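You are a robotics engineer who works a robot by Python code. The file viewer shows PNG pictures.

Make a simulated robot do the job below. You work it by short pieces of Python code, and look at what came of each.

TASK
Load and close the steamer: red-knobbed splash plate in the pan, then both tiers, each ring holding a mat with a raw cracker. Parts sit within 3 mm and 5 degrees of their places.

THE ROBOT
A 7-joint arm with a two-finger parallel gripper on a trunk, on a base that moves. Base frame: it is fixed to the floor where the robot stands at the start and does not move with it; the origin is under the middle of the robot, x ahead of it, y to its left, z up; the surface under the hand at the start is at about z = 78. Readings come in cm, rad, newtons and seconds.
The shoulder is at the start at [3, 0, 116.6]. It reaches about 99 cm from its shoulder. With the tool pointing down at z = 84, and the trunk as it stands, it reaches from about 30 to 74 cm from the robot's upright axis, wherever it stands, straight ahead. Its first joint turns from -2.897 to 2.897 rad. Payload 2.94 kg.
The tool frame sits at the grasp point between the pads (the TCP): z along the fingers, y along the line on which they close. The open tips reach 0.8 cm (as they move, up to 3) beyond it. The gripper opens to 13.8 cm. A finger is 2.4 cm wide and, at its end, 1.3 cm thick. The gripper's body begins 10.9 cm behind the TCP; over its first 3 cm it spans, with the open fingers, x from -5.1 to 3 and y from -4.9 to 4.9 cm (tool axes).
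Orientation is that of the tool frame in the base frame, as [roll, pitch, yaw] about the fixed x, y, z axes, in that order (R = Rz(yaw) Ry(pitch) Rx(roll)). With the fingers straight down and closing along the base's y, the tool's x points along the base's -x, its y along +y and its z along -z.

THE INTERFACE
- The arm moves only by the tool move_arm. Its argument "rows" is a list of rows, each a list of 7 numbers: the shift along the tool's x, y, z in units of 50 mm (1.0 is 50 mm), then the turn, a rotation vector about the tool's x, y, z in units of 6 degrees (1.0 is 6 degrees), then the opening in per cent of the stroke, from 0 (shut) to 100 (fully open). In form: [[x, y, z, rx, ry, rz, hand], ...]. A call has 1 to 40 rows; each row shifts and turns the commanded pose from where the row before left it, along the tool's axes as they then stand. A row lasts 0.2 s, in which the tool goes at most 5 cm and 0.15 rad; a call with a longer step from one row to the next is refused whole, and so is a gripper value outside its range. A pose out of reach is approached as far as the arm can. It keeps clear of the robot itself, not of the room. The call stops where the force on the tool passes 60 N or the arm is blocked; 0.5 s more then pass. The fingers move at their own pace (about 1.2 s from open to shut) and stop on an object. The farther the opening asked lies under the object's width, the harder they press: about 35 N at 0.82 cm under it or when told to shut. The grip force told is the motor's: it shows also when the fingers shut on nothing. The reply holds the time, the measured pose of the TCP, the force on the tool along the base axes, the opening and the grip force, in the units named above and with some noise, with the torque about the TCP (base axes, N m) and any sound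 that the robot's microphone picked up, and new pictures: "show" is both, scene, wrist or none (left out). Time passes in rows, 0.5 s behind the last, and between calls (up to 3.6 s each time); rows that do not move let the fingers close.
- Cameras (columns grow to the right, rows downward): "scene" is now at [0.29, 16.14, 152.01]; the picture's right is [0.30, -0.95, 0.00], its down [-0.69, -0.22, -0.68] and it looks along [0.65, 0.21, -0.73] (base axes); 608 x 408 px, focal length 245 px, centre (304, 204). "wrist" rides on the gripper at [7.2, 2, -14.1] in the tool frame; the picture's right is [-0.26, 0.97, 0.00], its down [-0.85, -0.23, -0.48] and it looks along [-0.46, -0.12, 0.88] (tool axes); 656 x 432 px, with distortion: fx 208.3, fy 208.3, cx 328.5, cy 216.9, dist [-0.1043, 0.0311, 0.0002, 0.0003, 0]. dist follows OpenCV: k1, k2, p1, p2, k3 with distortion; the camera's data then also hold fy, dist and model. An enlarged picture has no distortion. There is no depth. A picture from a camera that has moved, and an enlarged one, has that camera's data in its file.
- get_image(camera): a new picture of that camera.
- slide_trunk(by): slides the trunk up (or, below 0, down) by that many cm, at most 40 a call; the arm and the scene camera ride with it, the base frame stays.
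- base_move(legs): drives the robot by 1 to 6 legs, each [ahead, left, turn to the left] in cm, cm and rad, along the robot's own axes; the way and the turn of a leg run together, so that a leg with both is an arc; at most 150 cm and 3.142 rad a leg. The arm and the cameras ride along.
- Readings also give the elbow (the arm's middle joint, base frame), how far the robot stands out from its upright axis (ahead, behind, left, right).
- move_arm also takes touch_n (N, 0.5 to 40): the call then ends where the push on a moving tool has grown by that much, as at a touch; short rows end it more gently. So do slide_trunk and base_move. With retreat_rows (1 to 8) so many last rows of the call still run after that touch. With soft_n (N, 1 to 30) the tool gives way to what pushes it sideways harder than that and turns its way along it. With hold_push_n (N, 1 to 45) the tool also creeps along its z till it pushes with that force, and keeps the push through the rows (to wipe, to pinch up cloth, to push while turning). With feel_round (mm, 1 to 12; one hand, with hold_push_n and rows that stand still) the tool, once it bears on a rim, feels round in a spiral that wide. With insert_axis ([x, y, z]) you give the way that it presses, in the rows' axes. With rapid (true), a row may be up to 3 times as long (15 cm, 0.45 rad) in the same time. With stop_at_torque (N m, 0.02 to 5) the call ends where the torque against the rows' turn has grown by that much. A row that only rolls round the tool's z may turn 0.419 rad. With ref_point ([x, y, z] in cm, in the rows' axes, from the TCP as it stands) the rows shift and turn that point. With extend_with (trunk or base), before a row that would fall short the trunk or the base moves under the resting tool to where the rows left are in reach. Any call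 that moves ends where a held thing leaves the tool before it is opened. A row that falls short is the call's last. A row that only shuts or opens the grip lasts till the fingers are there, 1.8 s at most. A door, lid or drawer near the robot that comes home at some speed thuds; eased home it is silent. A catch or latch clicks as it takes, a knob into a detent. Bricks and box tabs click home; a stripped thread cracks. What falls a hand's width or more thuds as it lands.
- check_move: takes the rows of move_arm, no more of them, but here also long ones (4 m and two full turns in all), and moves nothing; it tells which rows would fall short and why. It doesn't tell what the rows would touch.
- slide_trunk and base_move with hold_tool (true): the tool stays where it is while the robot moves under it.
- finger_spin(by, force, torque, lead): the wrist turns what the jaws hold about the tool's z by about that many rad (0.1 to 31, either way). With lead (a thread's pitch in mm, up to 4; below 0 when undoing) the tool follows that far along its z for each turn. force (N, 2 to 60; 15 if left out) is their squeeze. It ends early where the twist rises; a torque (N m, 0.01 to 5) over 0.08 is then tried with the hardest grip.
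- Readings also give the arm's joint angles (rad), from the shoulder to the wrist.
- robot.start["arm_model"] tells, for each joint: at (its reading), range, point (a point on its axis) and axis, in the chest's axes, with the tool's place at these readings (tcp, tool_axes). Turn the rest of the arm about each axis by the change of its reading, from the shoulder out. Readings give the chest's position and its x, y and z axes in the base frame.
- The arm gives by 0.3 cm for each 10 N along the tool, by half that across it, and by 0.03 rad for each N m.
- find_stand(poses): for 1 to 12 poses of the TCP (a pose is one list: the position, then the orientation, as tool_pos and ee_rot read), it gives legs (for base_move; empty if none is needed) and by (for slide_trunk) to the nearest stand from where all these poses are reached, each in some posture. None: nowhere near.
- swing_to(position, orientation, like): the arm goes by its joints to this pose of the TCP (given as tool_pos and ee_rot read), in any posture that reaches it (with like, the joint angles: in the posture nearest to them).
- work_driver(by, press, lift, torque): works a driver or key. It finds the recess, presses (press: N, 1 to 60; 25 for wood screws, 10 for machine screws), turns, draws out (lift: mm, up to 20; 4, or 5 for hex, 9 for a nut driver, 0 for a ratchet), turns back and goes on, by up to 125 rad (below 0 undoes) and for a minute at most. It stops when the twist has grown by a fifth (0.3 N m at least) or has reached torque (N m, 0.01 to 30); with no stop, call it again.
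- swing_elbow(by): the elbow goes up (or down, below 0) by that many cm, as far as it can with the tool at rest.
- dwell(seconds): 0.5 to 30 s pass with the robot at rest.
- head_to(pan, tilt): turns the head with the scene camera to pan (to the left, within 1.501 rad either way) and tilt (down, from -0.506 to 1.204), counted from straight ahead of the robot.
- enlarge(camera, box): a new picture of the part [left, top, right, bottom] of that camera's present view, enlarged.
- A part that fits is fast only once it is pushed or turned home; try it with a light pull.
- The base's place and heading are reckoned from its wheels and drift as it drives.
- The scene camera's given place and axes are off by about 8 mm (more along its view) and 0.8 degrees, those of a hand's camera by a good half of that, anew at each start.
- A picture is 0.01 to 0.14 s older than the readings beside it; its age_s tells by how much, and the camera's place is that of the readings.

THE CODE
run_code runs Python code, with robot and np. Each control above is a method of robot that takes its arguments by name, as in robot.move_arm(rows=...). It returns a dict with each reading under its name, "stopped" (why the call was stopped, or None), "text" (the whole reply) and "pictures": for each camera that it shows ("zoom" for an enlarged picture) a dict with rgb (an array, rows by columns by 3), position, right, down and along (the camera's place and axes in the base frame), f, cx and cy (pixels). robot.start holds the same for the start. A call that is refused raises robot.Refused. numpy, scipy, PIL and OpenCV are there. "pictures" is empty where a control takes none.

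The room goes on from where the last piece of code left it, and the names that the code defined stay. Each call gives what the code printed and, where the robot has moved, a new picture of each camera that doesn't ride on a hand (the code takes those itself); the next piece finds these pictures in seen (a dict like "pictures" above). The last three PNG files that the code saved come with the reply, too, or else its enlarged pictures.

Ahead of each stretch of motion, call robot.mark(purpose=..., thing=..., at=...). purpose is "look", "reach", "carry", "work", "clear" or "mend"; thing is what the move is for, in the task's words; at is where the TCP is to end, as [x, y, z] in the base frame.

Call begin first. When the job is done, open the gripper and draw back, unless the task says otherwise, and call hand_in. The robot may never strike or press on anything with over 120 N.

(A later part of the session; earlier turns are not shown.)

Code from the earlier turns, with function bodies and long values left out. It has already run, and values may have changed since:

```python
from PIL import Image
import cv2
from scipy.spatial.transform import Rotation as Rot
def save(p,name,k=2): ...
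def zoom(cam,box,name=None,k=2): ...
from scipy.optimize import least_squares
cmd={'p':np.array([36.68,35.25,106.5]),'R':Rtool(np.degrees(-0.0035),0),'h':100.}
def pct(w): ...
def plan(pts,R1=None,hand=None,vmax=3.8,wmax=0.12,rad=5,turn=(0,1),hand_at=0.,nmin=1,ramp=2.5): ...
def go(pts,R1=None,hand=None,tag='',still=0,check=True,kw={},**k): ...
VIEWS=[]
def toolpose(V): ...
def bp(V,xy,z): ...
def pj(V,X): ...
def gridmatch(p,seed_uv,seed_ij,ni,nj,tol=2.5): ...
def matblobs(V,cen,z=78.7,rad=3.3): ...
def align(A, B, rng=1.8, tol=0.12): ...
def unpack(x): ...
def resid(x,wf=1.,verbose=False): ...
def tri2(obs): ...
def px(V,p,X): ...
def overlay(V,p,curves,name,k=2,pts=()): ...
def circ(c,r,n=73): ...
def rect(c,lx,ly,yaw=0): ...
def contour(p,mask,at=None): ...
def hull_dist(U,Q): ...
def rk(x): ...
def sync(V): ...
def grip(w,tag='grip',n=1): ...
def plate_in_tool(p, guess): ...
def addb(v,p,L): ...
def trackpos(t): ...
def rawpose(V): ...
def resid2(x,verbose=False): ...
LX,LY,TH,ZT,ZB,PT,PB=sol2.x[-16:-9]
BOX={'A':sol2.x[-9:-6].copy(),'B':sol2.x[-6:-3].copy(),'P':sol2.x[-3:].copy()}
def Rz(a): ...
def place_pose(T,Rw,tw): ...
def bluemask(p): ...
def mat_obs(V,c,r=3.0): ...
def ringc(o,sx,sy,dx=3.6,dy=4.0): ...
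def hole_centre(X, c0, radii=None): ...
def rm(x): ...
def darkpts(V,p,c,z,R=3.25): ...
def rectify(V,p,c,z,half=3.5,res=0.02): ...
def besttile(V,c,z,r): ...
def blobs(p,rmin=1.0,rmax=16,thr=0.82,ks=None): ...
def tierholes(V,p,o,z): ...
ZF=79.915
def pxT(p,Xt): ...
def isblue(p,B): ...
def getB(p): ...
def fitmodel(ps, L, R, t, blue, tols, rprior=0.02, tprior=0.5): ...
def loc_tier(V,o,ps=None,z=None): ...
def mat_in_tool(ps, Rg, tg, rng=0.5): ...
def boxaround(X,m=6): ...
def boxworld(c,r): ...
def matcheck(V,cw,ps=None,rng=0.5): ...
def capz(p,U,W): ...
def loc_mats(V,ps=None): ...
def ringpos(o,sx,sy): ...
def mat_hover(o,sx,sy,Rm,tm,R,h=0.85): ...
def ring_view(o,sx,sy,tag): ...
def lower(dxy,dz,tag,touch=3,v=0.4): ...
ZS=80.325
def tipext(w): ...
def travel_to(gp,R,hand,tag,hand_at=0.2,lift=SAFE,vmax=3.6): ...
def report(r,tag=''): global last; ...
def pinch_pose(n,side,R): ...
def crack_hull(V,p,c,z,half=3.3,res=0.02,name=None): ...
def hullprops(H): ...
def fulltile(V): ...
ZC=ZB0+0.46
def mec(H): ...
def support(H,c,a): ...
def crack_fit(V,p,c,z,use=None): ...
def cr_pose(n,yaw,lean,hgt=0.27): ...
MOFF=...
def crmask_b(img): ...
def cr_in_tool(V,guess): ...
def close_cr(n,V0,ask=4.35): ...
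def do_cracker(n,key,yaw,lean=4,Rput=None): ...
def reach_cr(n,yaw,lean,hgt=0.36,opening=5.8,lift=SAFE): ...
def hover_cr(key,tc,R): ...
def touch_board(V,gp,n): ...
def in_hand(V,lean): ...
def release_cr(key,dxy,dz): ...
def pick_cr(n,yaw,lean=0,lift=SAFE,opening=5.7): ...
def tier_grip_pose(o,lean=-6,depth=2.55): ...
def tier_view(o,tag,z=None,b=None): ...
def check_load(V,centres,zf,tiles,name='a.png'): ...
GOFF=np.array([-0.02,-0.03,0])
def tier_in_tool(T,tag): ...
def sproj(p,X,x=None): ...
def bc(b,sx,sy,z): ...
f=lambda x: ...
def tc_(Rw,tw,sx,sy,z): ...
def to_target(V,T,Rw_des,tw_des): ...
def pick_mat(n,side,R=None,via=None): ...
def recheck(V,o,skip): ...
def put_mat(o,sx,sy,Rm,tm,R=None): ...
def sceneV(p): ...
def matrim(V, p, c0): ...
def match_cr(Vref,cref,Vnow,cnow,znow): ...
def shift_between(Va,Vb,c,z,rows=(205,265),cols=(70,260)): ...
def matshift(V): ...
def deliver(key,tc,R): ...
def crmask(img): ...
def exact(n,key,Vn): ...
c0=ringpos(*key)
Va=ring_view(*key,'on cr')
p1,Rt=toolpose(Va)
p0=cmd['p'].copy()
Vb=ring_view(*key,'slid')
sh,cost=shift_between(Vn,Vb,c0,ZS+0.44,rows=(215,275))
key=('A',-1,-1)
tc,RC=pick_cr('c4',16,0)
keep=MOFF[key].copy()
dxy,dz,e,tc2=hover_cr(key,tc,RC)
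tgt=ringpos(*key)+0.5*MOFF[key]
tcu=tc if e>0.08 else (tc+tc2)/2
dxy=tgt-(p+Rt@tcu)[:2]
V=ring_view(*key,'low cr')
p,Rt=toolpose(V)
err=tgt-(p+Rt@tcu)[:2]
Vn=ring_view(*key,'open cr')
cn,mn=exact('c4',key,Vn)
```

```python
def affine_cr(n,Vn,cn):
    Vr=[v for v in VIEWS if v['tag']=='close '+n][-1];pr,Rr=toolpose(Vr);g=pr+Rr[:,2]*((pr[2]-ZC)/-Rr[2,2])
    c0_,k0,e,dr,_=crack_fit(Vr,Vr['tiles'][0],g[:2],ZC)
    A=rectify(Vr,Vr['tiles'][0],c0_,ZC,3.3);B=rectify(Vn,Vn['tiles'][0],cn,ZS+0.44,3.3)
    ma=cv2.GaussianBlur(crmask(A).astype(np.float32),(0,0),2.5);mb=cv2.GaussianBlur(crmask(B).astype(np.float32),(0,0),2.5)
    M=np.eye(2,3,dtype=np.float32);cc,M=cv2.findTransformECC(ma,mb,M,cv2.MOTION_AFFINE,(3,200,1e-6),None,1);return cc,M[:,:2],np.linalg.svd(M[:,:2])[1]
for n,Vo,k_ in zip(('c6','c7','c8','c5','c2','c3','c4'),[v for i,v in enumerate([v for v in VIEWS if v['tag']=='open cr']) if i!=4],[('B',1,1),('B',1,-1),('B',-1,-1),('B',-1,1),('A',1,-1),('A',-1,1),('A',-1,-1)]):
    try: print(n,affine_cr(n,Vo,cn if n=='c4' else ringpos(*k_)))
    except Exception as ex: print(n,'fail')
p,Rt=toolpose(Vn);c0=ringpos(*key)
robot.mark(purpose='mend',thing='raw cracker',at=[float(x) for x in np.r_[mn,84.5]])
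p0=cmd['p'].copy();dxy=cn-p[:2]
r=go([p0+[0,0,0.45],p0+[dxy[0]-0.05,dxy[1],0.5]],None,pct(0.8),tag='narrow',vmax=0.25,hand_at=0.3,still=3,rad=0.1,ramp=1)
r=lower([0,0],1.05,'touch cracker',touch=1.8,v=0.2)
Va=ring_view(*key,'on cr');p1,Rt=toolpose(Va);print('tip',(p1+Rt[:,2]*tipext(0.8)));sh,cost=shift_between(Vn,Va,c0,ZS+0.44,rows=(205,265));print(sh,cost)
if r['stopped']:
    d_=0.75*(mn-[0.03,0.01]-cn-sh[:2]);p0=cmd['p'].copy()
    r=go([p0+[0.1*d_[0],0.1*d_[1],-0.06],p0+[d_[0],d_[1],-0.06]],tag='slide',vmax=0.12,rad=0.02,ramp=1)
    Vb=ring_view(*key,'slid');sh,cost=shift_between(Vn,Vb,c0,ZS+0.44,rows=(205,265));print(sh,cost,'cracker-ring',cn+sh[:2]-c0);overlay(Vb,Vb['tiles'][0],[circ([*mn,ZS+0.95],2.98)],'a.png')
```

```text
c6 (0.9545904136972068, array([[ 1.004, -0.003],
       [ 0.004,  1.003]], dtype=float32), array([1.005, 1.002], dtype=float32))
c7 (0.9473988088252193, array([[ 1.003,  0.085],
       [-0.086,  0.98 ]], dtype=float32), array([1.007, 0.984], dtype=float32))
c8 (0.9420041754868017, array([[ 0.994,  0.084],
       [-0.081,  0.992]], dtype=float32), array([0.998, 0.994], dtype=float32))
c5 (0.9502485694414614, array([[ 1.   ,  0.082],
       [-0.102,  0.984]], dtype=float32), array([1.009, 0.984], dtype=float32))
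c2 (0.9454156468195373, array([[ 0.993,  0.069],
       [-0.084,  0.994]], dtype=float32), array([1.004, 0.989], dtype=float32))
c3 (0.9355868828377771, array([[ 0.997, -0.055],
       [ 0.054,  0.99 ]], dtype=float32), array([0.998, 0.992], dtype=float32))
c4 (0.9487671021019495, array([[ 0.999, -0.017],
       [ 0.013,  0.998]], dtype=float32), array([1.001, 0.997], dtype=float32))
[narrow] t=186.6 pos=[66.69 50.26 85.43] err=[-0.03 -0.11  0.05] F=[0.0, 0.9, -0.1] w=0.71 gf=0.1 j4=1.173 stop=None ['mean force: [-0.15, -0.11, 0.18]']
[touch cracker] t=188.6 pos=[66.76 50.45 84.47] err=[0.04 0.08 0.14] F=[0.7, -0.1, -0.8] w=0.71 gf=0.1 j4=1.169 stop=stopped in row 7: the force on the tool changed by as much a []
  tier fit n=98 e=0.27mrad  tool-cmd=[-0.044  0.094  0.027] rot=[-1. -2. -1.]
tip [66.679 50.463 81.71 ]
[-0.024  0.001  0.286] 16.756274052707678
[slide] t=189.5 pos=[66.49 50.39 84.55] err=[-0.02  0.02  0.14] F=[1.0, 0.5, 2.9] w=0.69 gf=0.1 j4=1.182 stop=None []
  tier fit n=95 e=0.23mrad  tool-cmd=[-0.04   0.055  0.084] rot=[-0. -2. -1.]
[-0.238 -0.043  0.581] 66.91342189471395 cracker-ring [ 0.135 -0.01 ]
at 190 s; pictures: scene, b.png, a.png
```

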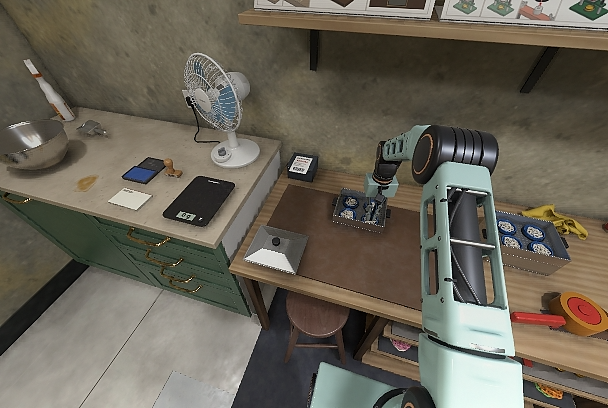

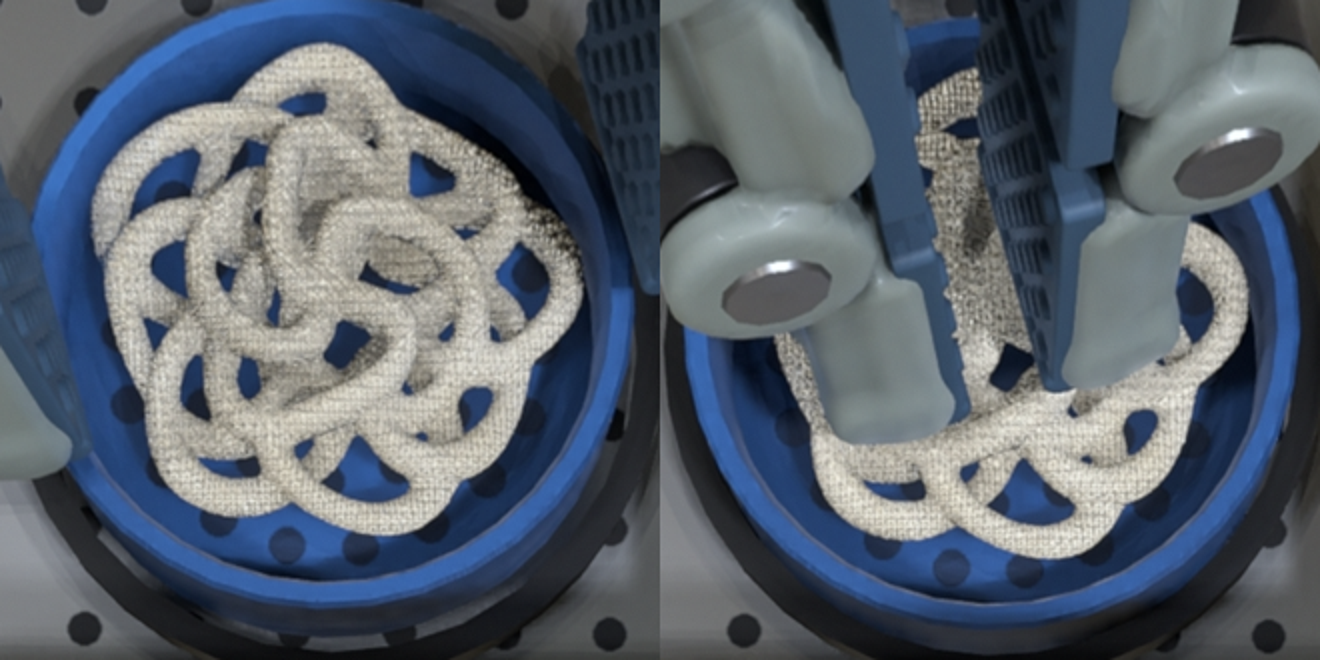

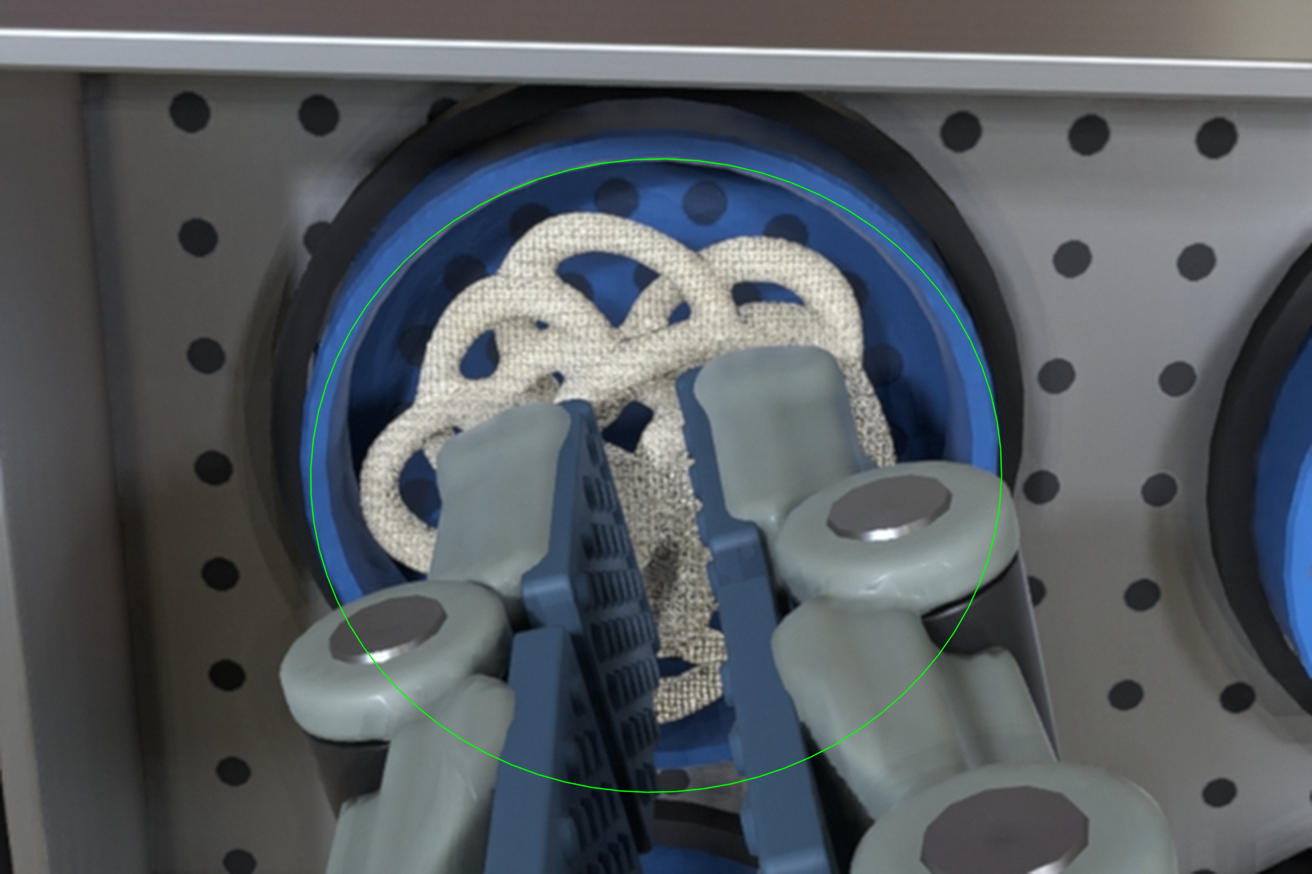

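```python
import inspect
robot.mark(purpose='work',thing='cracker (centre it on its mat)',at=list(cmd['p']+[-0.17,0,0]))
go([cmd['p']+[-0.17,0,0]],tag='slide',vmax=0.12,ramp=1)
Vb=ring_view(*key,'slid2'); sh,cost=shift_between(Vn,Vb,c0,ZS+0.44,rows=(205,265))
print(sh,cost,'cracker-ring',cn+sh[:2]-c0)
```

```text
[slide] t=190.2 pos=[66.35 50.34 84.49] err=[ 0.01 -0.03  0.08] F=[0.6, 0.6, 0.5] w=0.72 gf=0.1 j4=1.19 stop=None []
  tier fit n=92 e=0.22mrad  tool-cmd=[-0.031  0.015  0.083] rot=[-1. -1. -2.]
[ -0.163  -0.261 -14.773] 361.29157959030255 cracker-ring [ 0.209 -0.228]
at 190 s; pictures: scene, b.png
```

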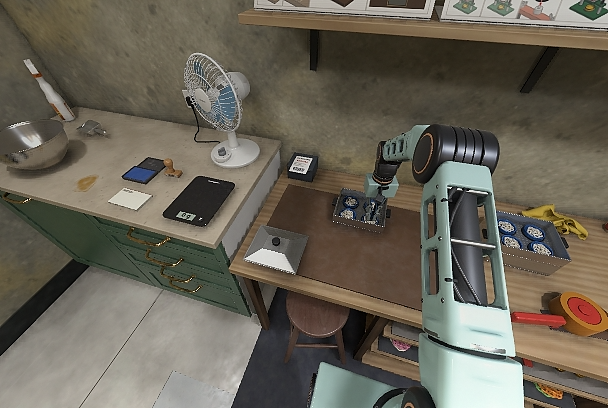

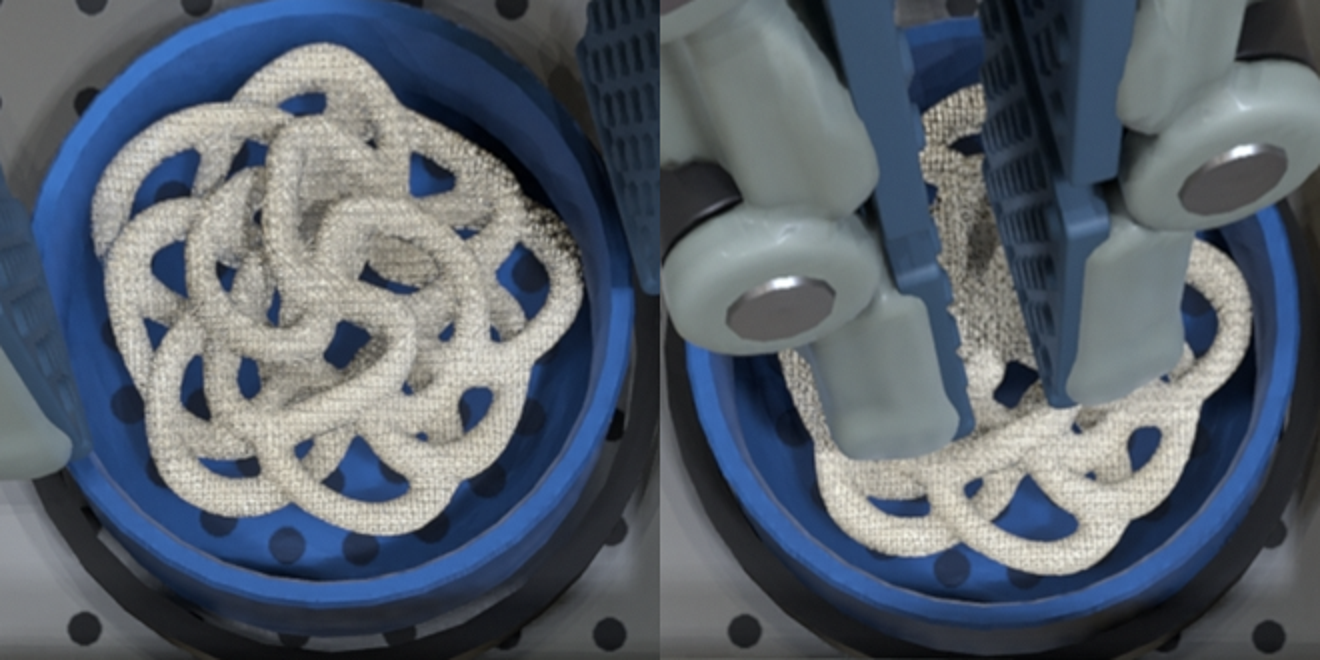

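```python
def shift2(Va,Vb,c,z,x0,rows=(240,300),cols=(70,270)):
    A=rectify(Va,Va['tiles'][0],c,z,3.3);B=rectify(Vb,Vb['tiles'][0],c,z,3.3);N=330
    ma=cv2.GaussianBlur(crmask(A).astype(np.float32),(0,0),2);mb=cv2.GaussianBlur(crmask(B).astype(np.float32),(0,0),2)
    valid=np.zeros((N,N),np.float32);valid[rows[0]:rows[1],cols[0]:cols[1]]=1
    def f(x):
        M=cv2.getRotationMatrix2D((165,165),float(x[2]),1);M[:,2]+=[-x[1]/0.02,-x[0]/0.02]
        return np.r_[((cv2.warpAffine(ma,M,(N,N),flags=cv2.INTER_CUBIC)-mb)*valid)[::2,::2].ravel().astype(float),x[2]*0.3]
    s=least_squares(f,x0,x_scale=[.05,.05,2],jac=lambda x:np.stack([(f(x+d_)-f(x-d_))/(2*d_.sum()) for d_ in np.diag([.02,.02,.7])],1))
    return s.x,s.cost
sh,cost=shift2(Vn,Vb,c0,ZS+0.44,[-0.4,-0.05,0.]);print(sh,cost,'cracker-ring',cn+sh[:2]-c0)
for V_,nm in((Vn,'a.png'),(Vb,'b.png')):
    B=rectify(V_,V_['tiles'][0],c0,ZS+0.95,3.5)
    im=cv2.resize(B,(1050,1050),interpolation=cv2.INTER_CUBIC)
    cv2.circle(im,(525,525),450,(255,0,0),1)
    Image.fromarray(im).save(nm)
```

```text
[-0.397 -0.094  0.037] 1.4691574735461812 cracker-ring [-0.025 -0.061]
at 190 s; pictures: a.png, b.png
```

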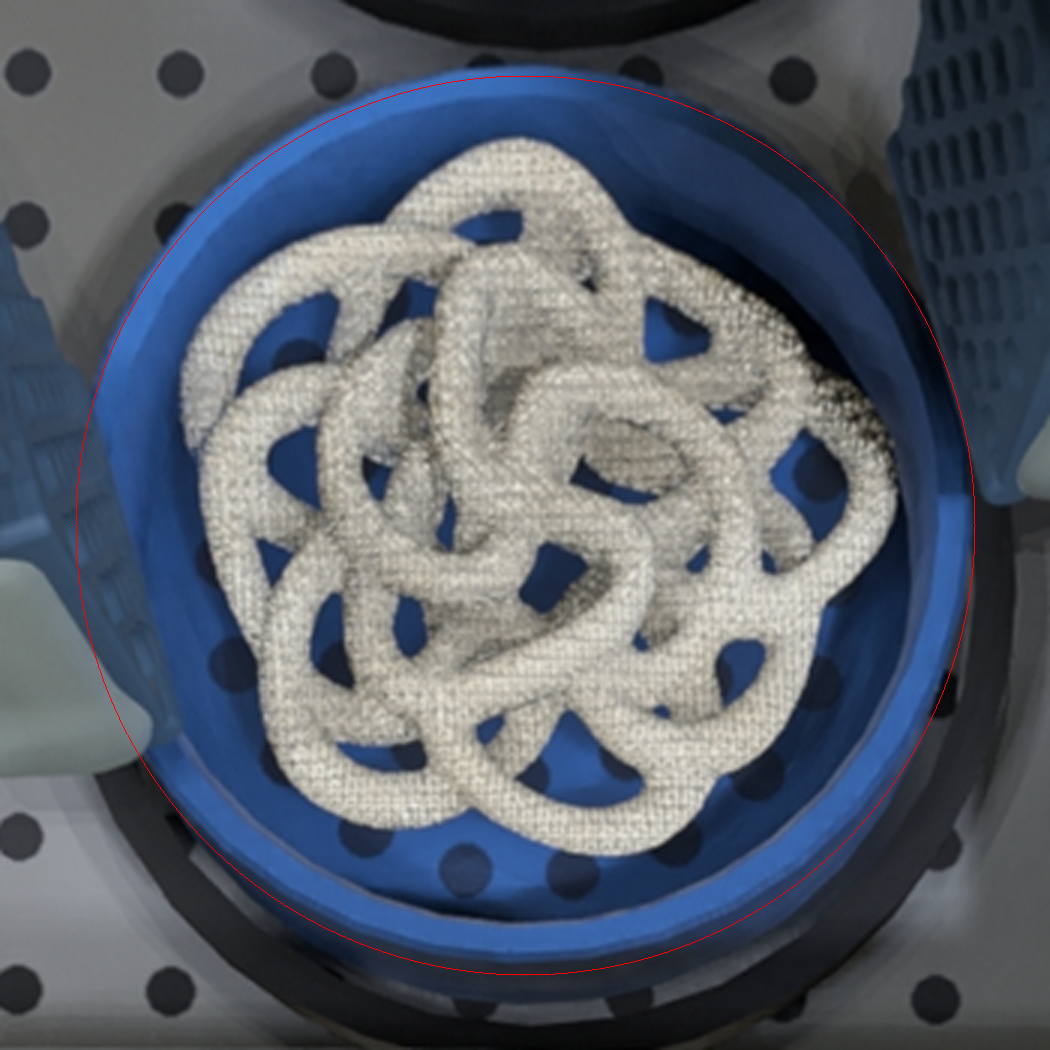

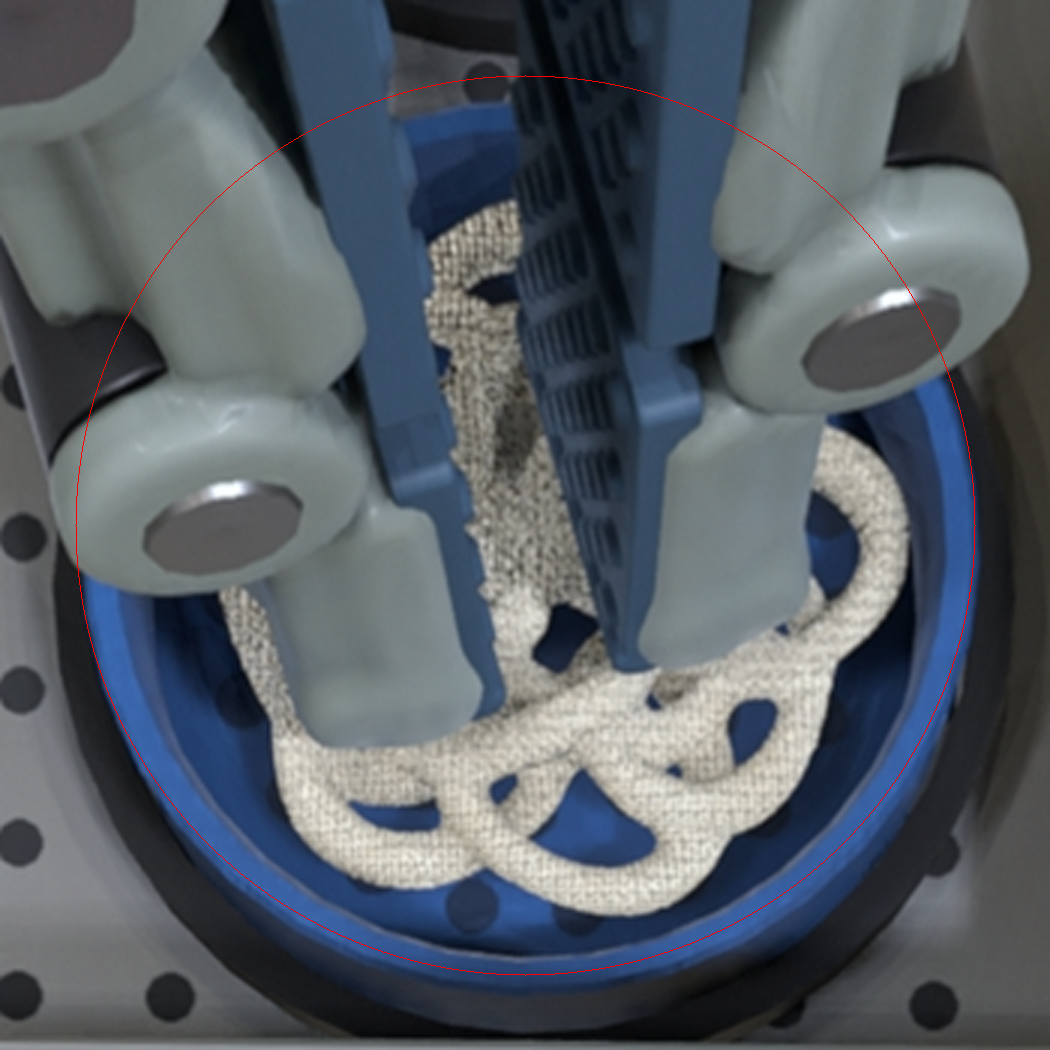

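```python
p0=cmd['p'].copy()
gp,RT=tier_grip_pose('A');print(gp)
robot.mark(purpose='reach',thing='second tier (near wall)',at=list(gp))
go([np.r_[p0[:2],89.3],np.r_[gp[:2]+[0,0.5],89.3],gp],RT,pct(1.5),tag='tierA',turn=(0.16,0.76),hand_at=0.2,rad=2,wmax=0.14)
V=tier_view('A','Apre'); loc_tier(V,'A',V['tiles'][:4])
b=BOX['Ag'];cs=[b[:2]+(Rz(b[2])@[sx*3.7,sy*4.3,0])[:2] for sx in(-1,1) for sy in(-1,1)]
print([ringpos('A',sx,sy) for sx in(-1,1) for sy in(-1,1)],cs)
check_load(V,cs,ZF,V['tiles'][:4])
save(V['tiles'][4],'b.png',2)
```

```text
[62.393 54.776 83.705]
[tierA] t=194.1 pos=[62.39 54.84 83.72] err=[-0.    0.06  0.02] F=[-0.8, -0.3, 0.3] w=1.53 gf=0.1 j4=1.309 stop=None []
  tier fit n=95 e=0.24mrad  tool-cmd=[-0.048  0.024  0.038] rot=[-1.  1. -3.]
[array([66.453, 50.281]), array([66.547, 58.88 ]), array([73.852, 50.199]), array([73.947, 58.799])] [array([66.453, 50.281]), array([66.547, 58.88 ]), array([73.852, 50.199]), array([73.947, 58.799])]
  mat-ring [-0.105 -0.032] (px 0.9)  cracker-mat [ 0.079 -0.038] |0.09| cracker-ring |0.07| e 0.033 dr -0.04
  mat-ring [-0.608 -2.998] (px 0.0)  cracker-mat [1.775 1.481] |2.31| cracker-ring |1.91| e 0.140 dr -1.87
  mat-ring [-0.058  0.075] (px 1.0)  cracker-mat [ 0.014 -0.039] |0.04| cracker-ring |0.06| e 0.064 dr -0.01
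  mat-ring [0.008 0.106] (px 0.9)  cracker-mat [ 0.039 -0.048] |0.06| cracker-ring |0.07| e 0.071 dr -0.06
at 194 s; pictures: scene, a.png, b.png
```

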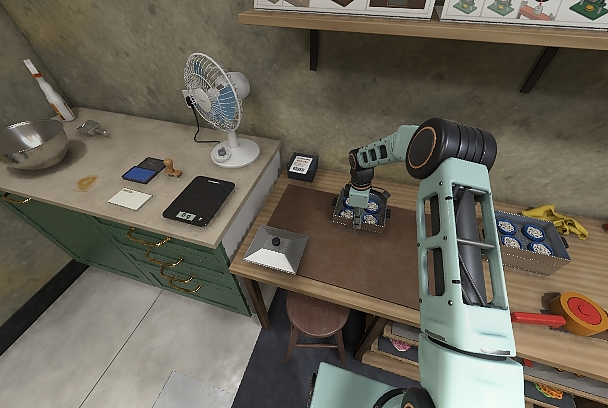

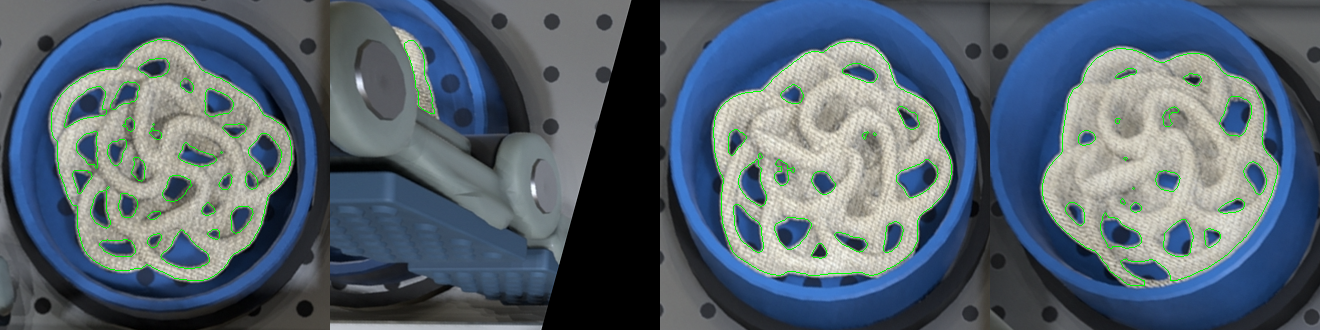

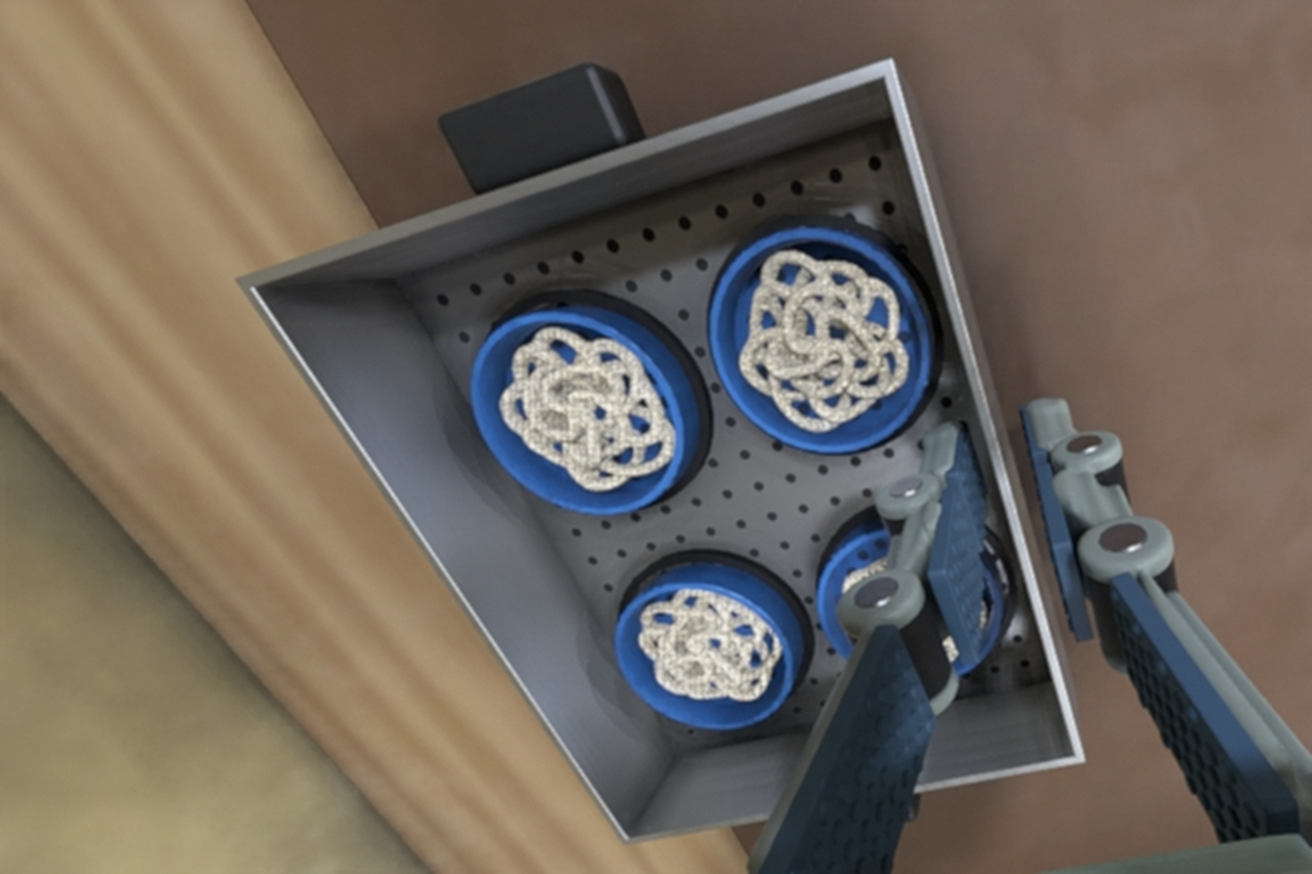

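```python
grip(0,'gripA')
V=tier_view('A','Agrip'); loc_tier(V,'A',V['tiles'][:4])
p,R=toolpose(V);b=BOX['Ag']
TA=(R.T@Rz(b[2]),R.T@(np.r_[b[:2],ZF]-p));print(TA, GOFF)
TGT=np.array([69.87,-0.1]);YAW=-0.016
pd,Rd=place_pose(TA,Rz(YAW),[*TGT,90.6]);print(pd,Rd)
p0=cmd['p'].copy()
rows,_,_,_=plan([np.r_[p0[:2],94.8],np.r_[pd[:2]+[0,12],95.0],pd],Rd,None,rad=5)
print(len(rows),robot.check_move(rows=rows)['text'])
z=zoom('scene',[465,190,575,285],'a.png')
print({k:v for k,v in BOX.items()})
```

```text
[gripA] t=194.7 pos=[62.39 54.85 83.72] err=[-0.    0.07  0.02] F=[-0.6, -0.2, -0.7] w=0.28 gf=27.4 j4=1.311 stop=None ['mean force: [0.08, -0.18, -0.16]']
  tier fit n=102 e=0.23mrad  tool-cmd=[-0.065  0.025  0.045] rot=[-1.  0. -2.]
(array([[-0.002, -0.994,  0.105],
       [-1.   ,  0.002,  0.   ],
       [-0.   , -0.105, -0.994]]), array([-0.249, -7.875,  3.83 ])) [-0.02 -0.03  0.  ]
[61.999  0.201 94.435] [[-0.018 -1.    -0.002]
 [-0.994  0.018 -0.105]
 [ 0.105  0.    -0.994]]
20 every row is in reach
{'A': array([70.154, 54.543, -0.011]), 'B': array([69.891, 29.032, -0.012]), 'P': array([69.855, -0.072, -0.016]), 'Ag': array([70.2  , 54.54 , -0.011, 79.908]), 'Bg': array([69.98 , 29.111, -0.011, 79.925])}
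at 195 s; pictures: scene, a.png
```

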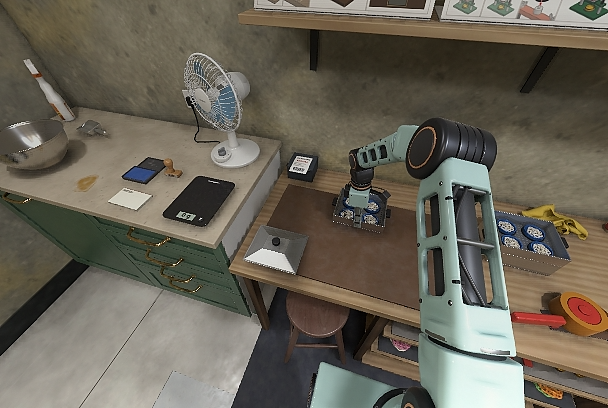

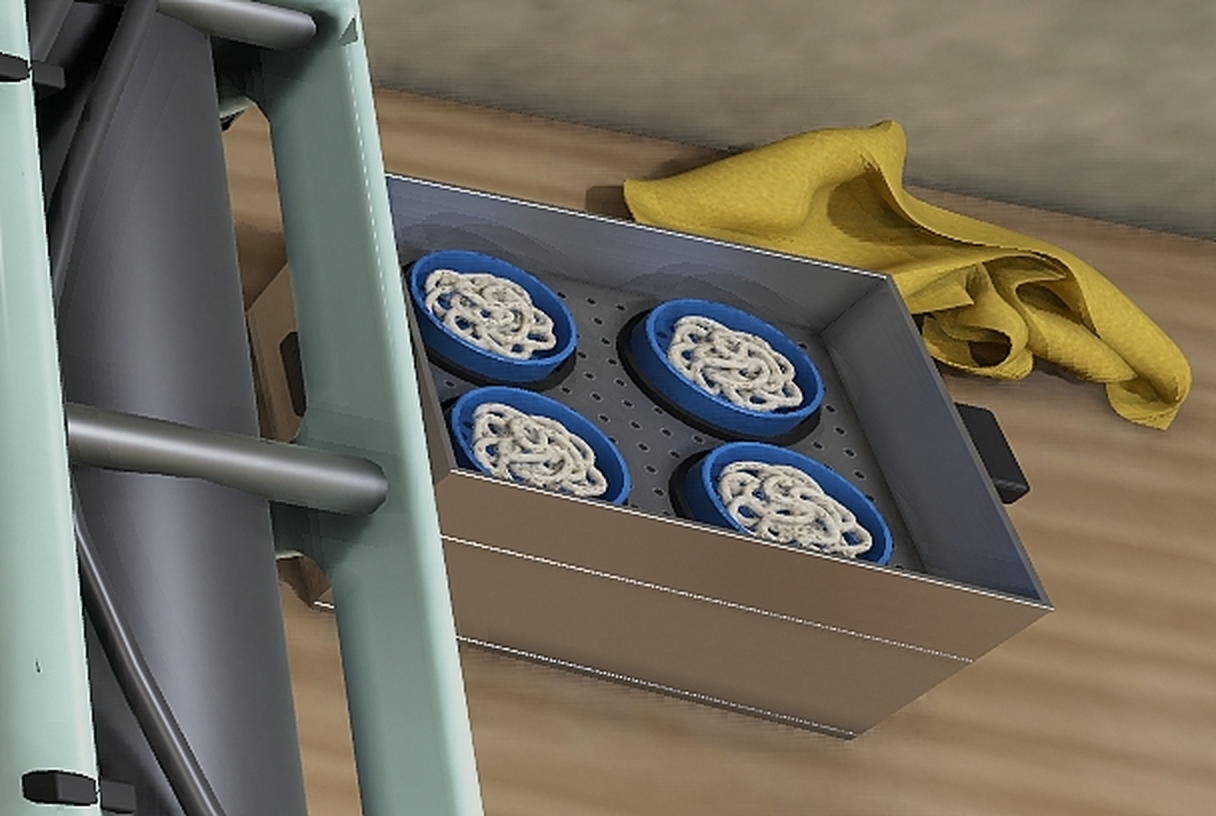

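```python
Ry=lambda a:Rot.from_rotvec([0,a,0]).as_matrix()
p,R=toolpose(V)
piv=np.array([0,0,1.5])
Rs=R.T@Ry(0.028)@R
TAs=(Rs@TA[0],piv+Rs@(TA[1]-piv))
pd,Rd=place_pose(TAs,Rz(YAW),np.r_[TGT,90.4]-Rz(YAW)@GOFF);print(pd)
p0=cmd['p'].copy()
robot.mark(purpose='carry',thing='second tier onto the first',at=list(pd-[0,0,2.4]))
go([np.r_[p0[:2],90.5],np.r_[pd[0],36,95.2],np.r_[pd[0],pd[1]+6,95.2],pd],Rd,tag='carryA',rad=5,vmax=3.2,turn=(0.1,0.6),ramp=3.5,still=2)
V2,TA2=tier_in_tool(TAs,'Ahover')
pt,Rt=toolpose(V2);print('tier centre',pt+Rt@(TA2[1]+TA2[0]@GOFF),'rot',1000*Rot.from_matrix(Rt@TA2[0]).as_rotvec())
za=zoom('scene',[465,180,585,285],'a.png')
save(V2['full'],'b.png',2)
```

```text
[61.978  0.231 94.235]
[carryA] t=199.8 pos=[61.85  0.16 94.21] err=[-0.13 -0.07 -0.02] F=[0.1, -0.2, -3.9] w=0.28 gf=32.6 j4=0.815 stop=None ['mean force: [0.39, -0.29, -3.36]']
  tier in tool n=100 e=0.21 [-0.237 -7.837  4.029] turn since (mrad, world) [-0. -3. -4.]
tier centre [69.852 -0.25  90.444] rot [ -3.928  -5.561 -25.585]
at 200 s; pictures: scene, a.png, b.png
```

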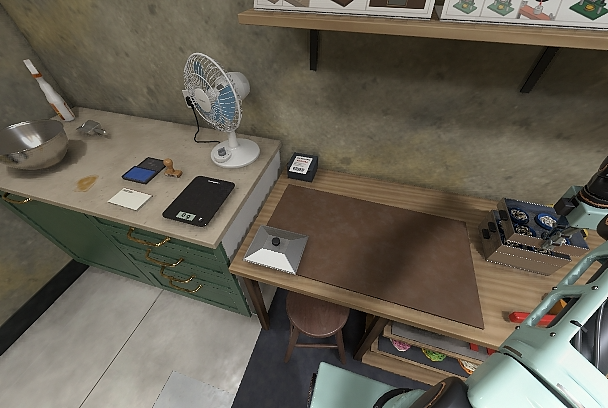

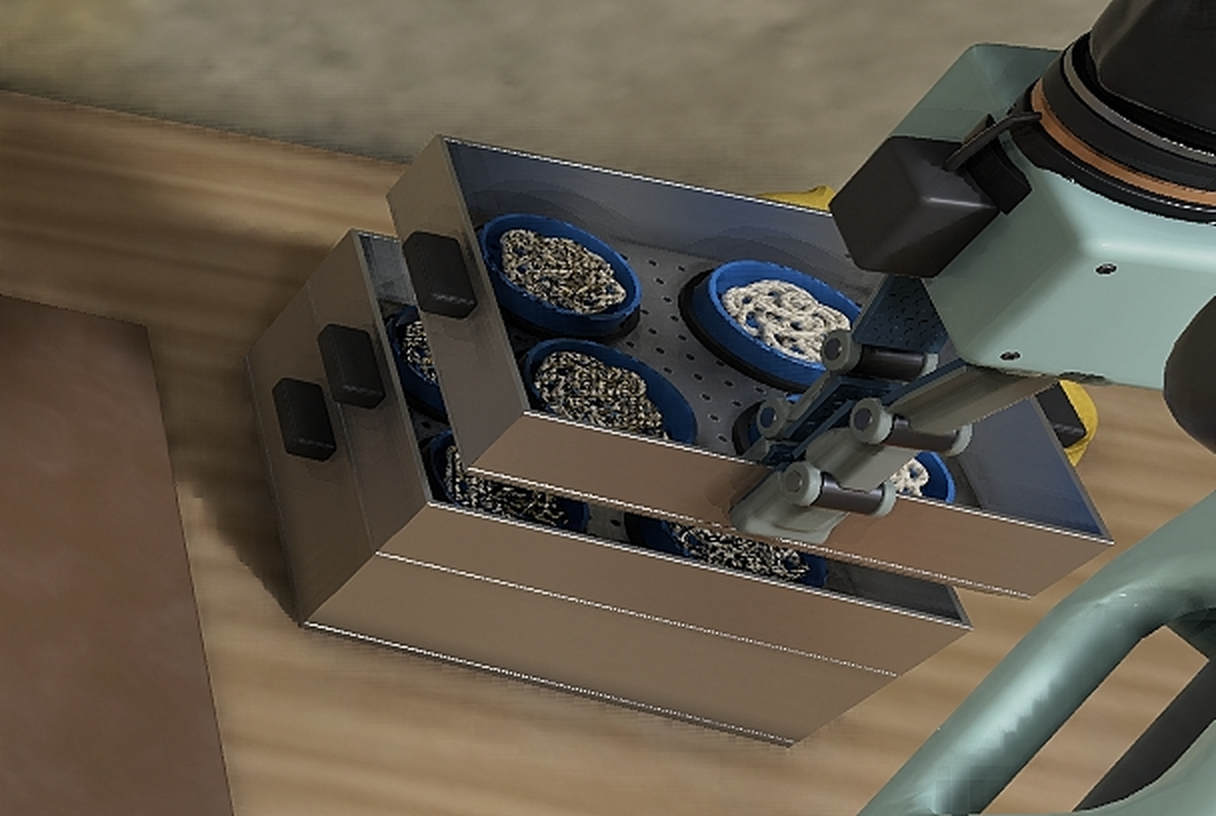

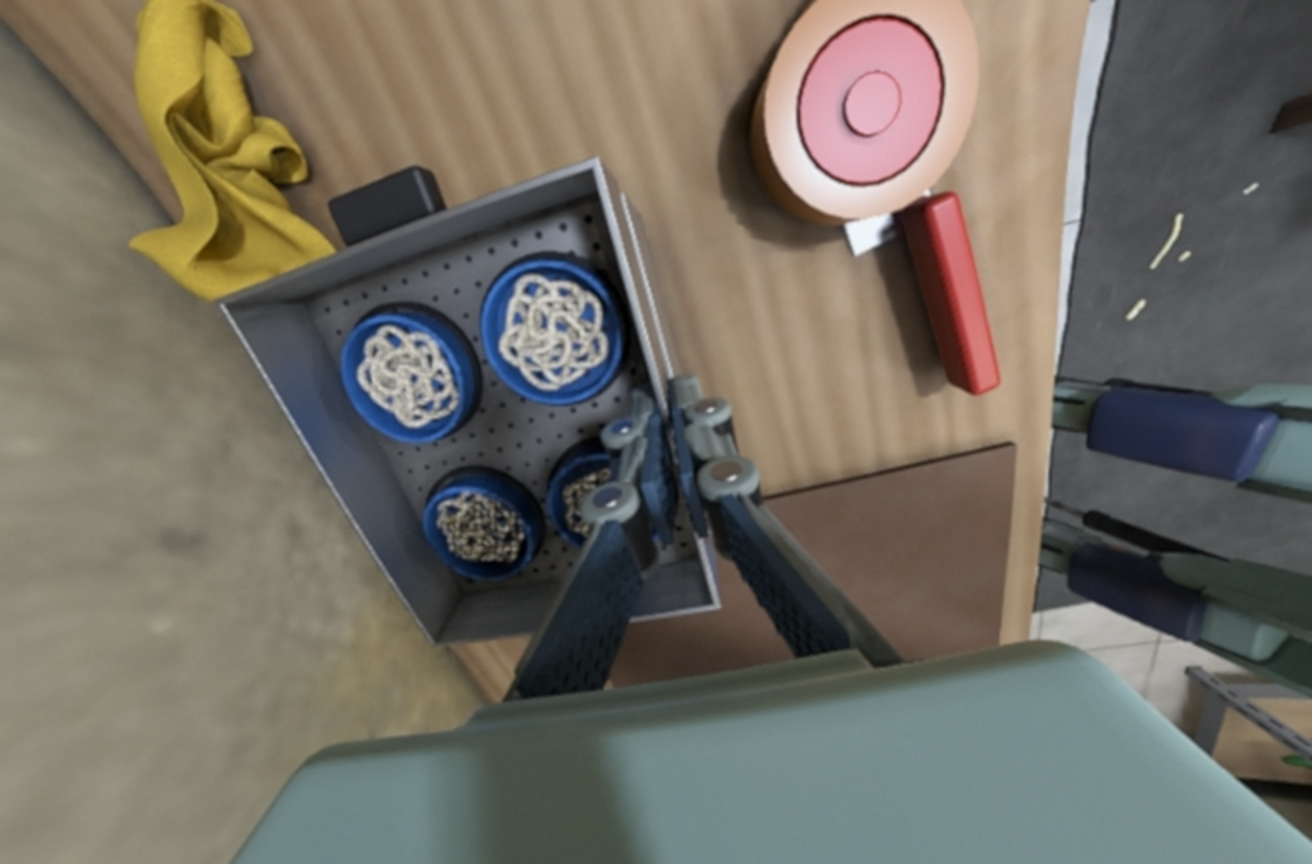

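```python
bB=np.array([69.87,-0.1,-0.016])
cA=pt+Rt@(TA2[1]+TA2[0]@GOFF);RA=Rt@TA2[0]
def cornersA(cA,RA,z): return np.array([cA+RA@[sx*LX/2,sy*LY/2,z] for sx,sy in((-1,-1),(-1,1),(1,1),(1,-1))])
def cornersB(z): return np.array([bc(bB,sx,sy,z) for sx,sy in((-1,-1),(-1,1),(1,1),(1,-1))])
def spx(p,X): return sproj(p,X)*p['f']+[p['cx'],p['cy']]
def sover(p,sets,name,k=2):
    im=cv2.resize(p['rgb'],None,fx=k,fy=k,interpolation=cv2.INTER_CUBIC).copy()
    for X,col in sets:
        for u in spx(p,X):
            u=(u+0.5)*k-0.5;cv2.circle(im,(int(round(u[0]*16)),int(round(u[1]*16))),4*16,col,1,cv2.LINE_AA,4)
    Image.fromarray(im).save(name)
sets=[(cornersA(cA,RA,3.635),(255,0,0)),(cornersA(cA,RA,-0.22),(255,0,0)),(cornersB(87.77),(0,255,0)),(cornersB(83.92),(0,255,0))]
z1=zoom('scene',[480,190,545,265]);sover(z1,sets,'a.png')
z2=zoom('scene',[535,225,580,280]);sover(z2,sets,'b.png')
z3=zoom('wrist',[280,65,370,200],'c.png')
```

```text
at 200 s; pictures: a.png, b.png, c.png
```

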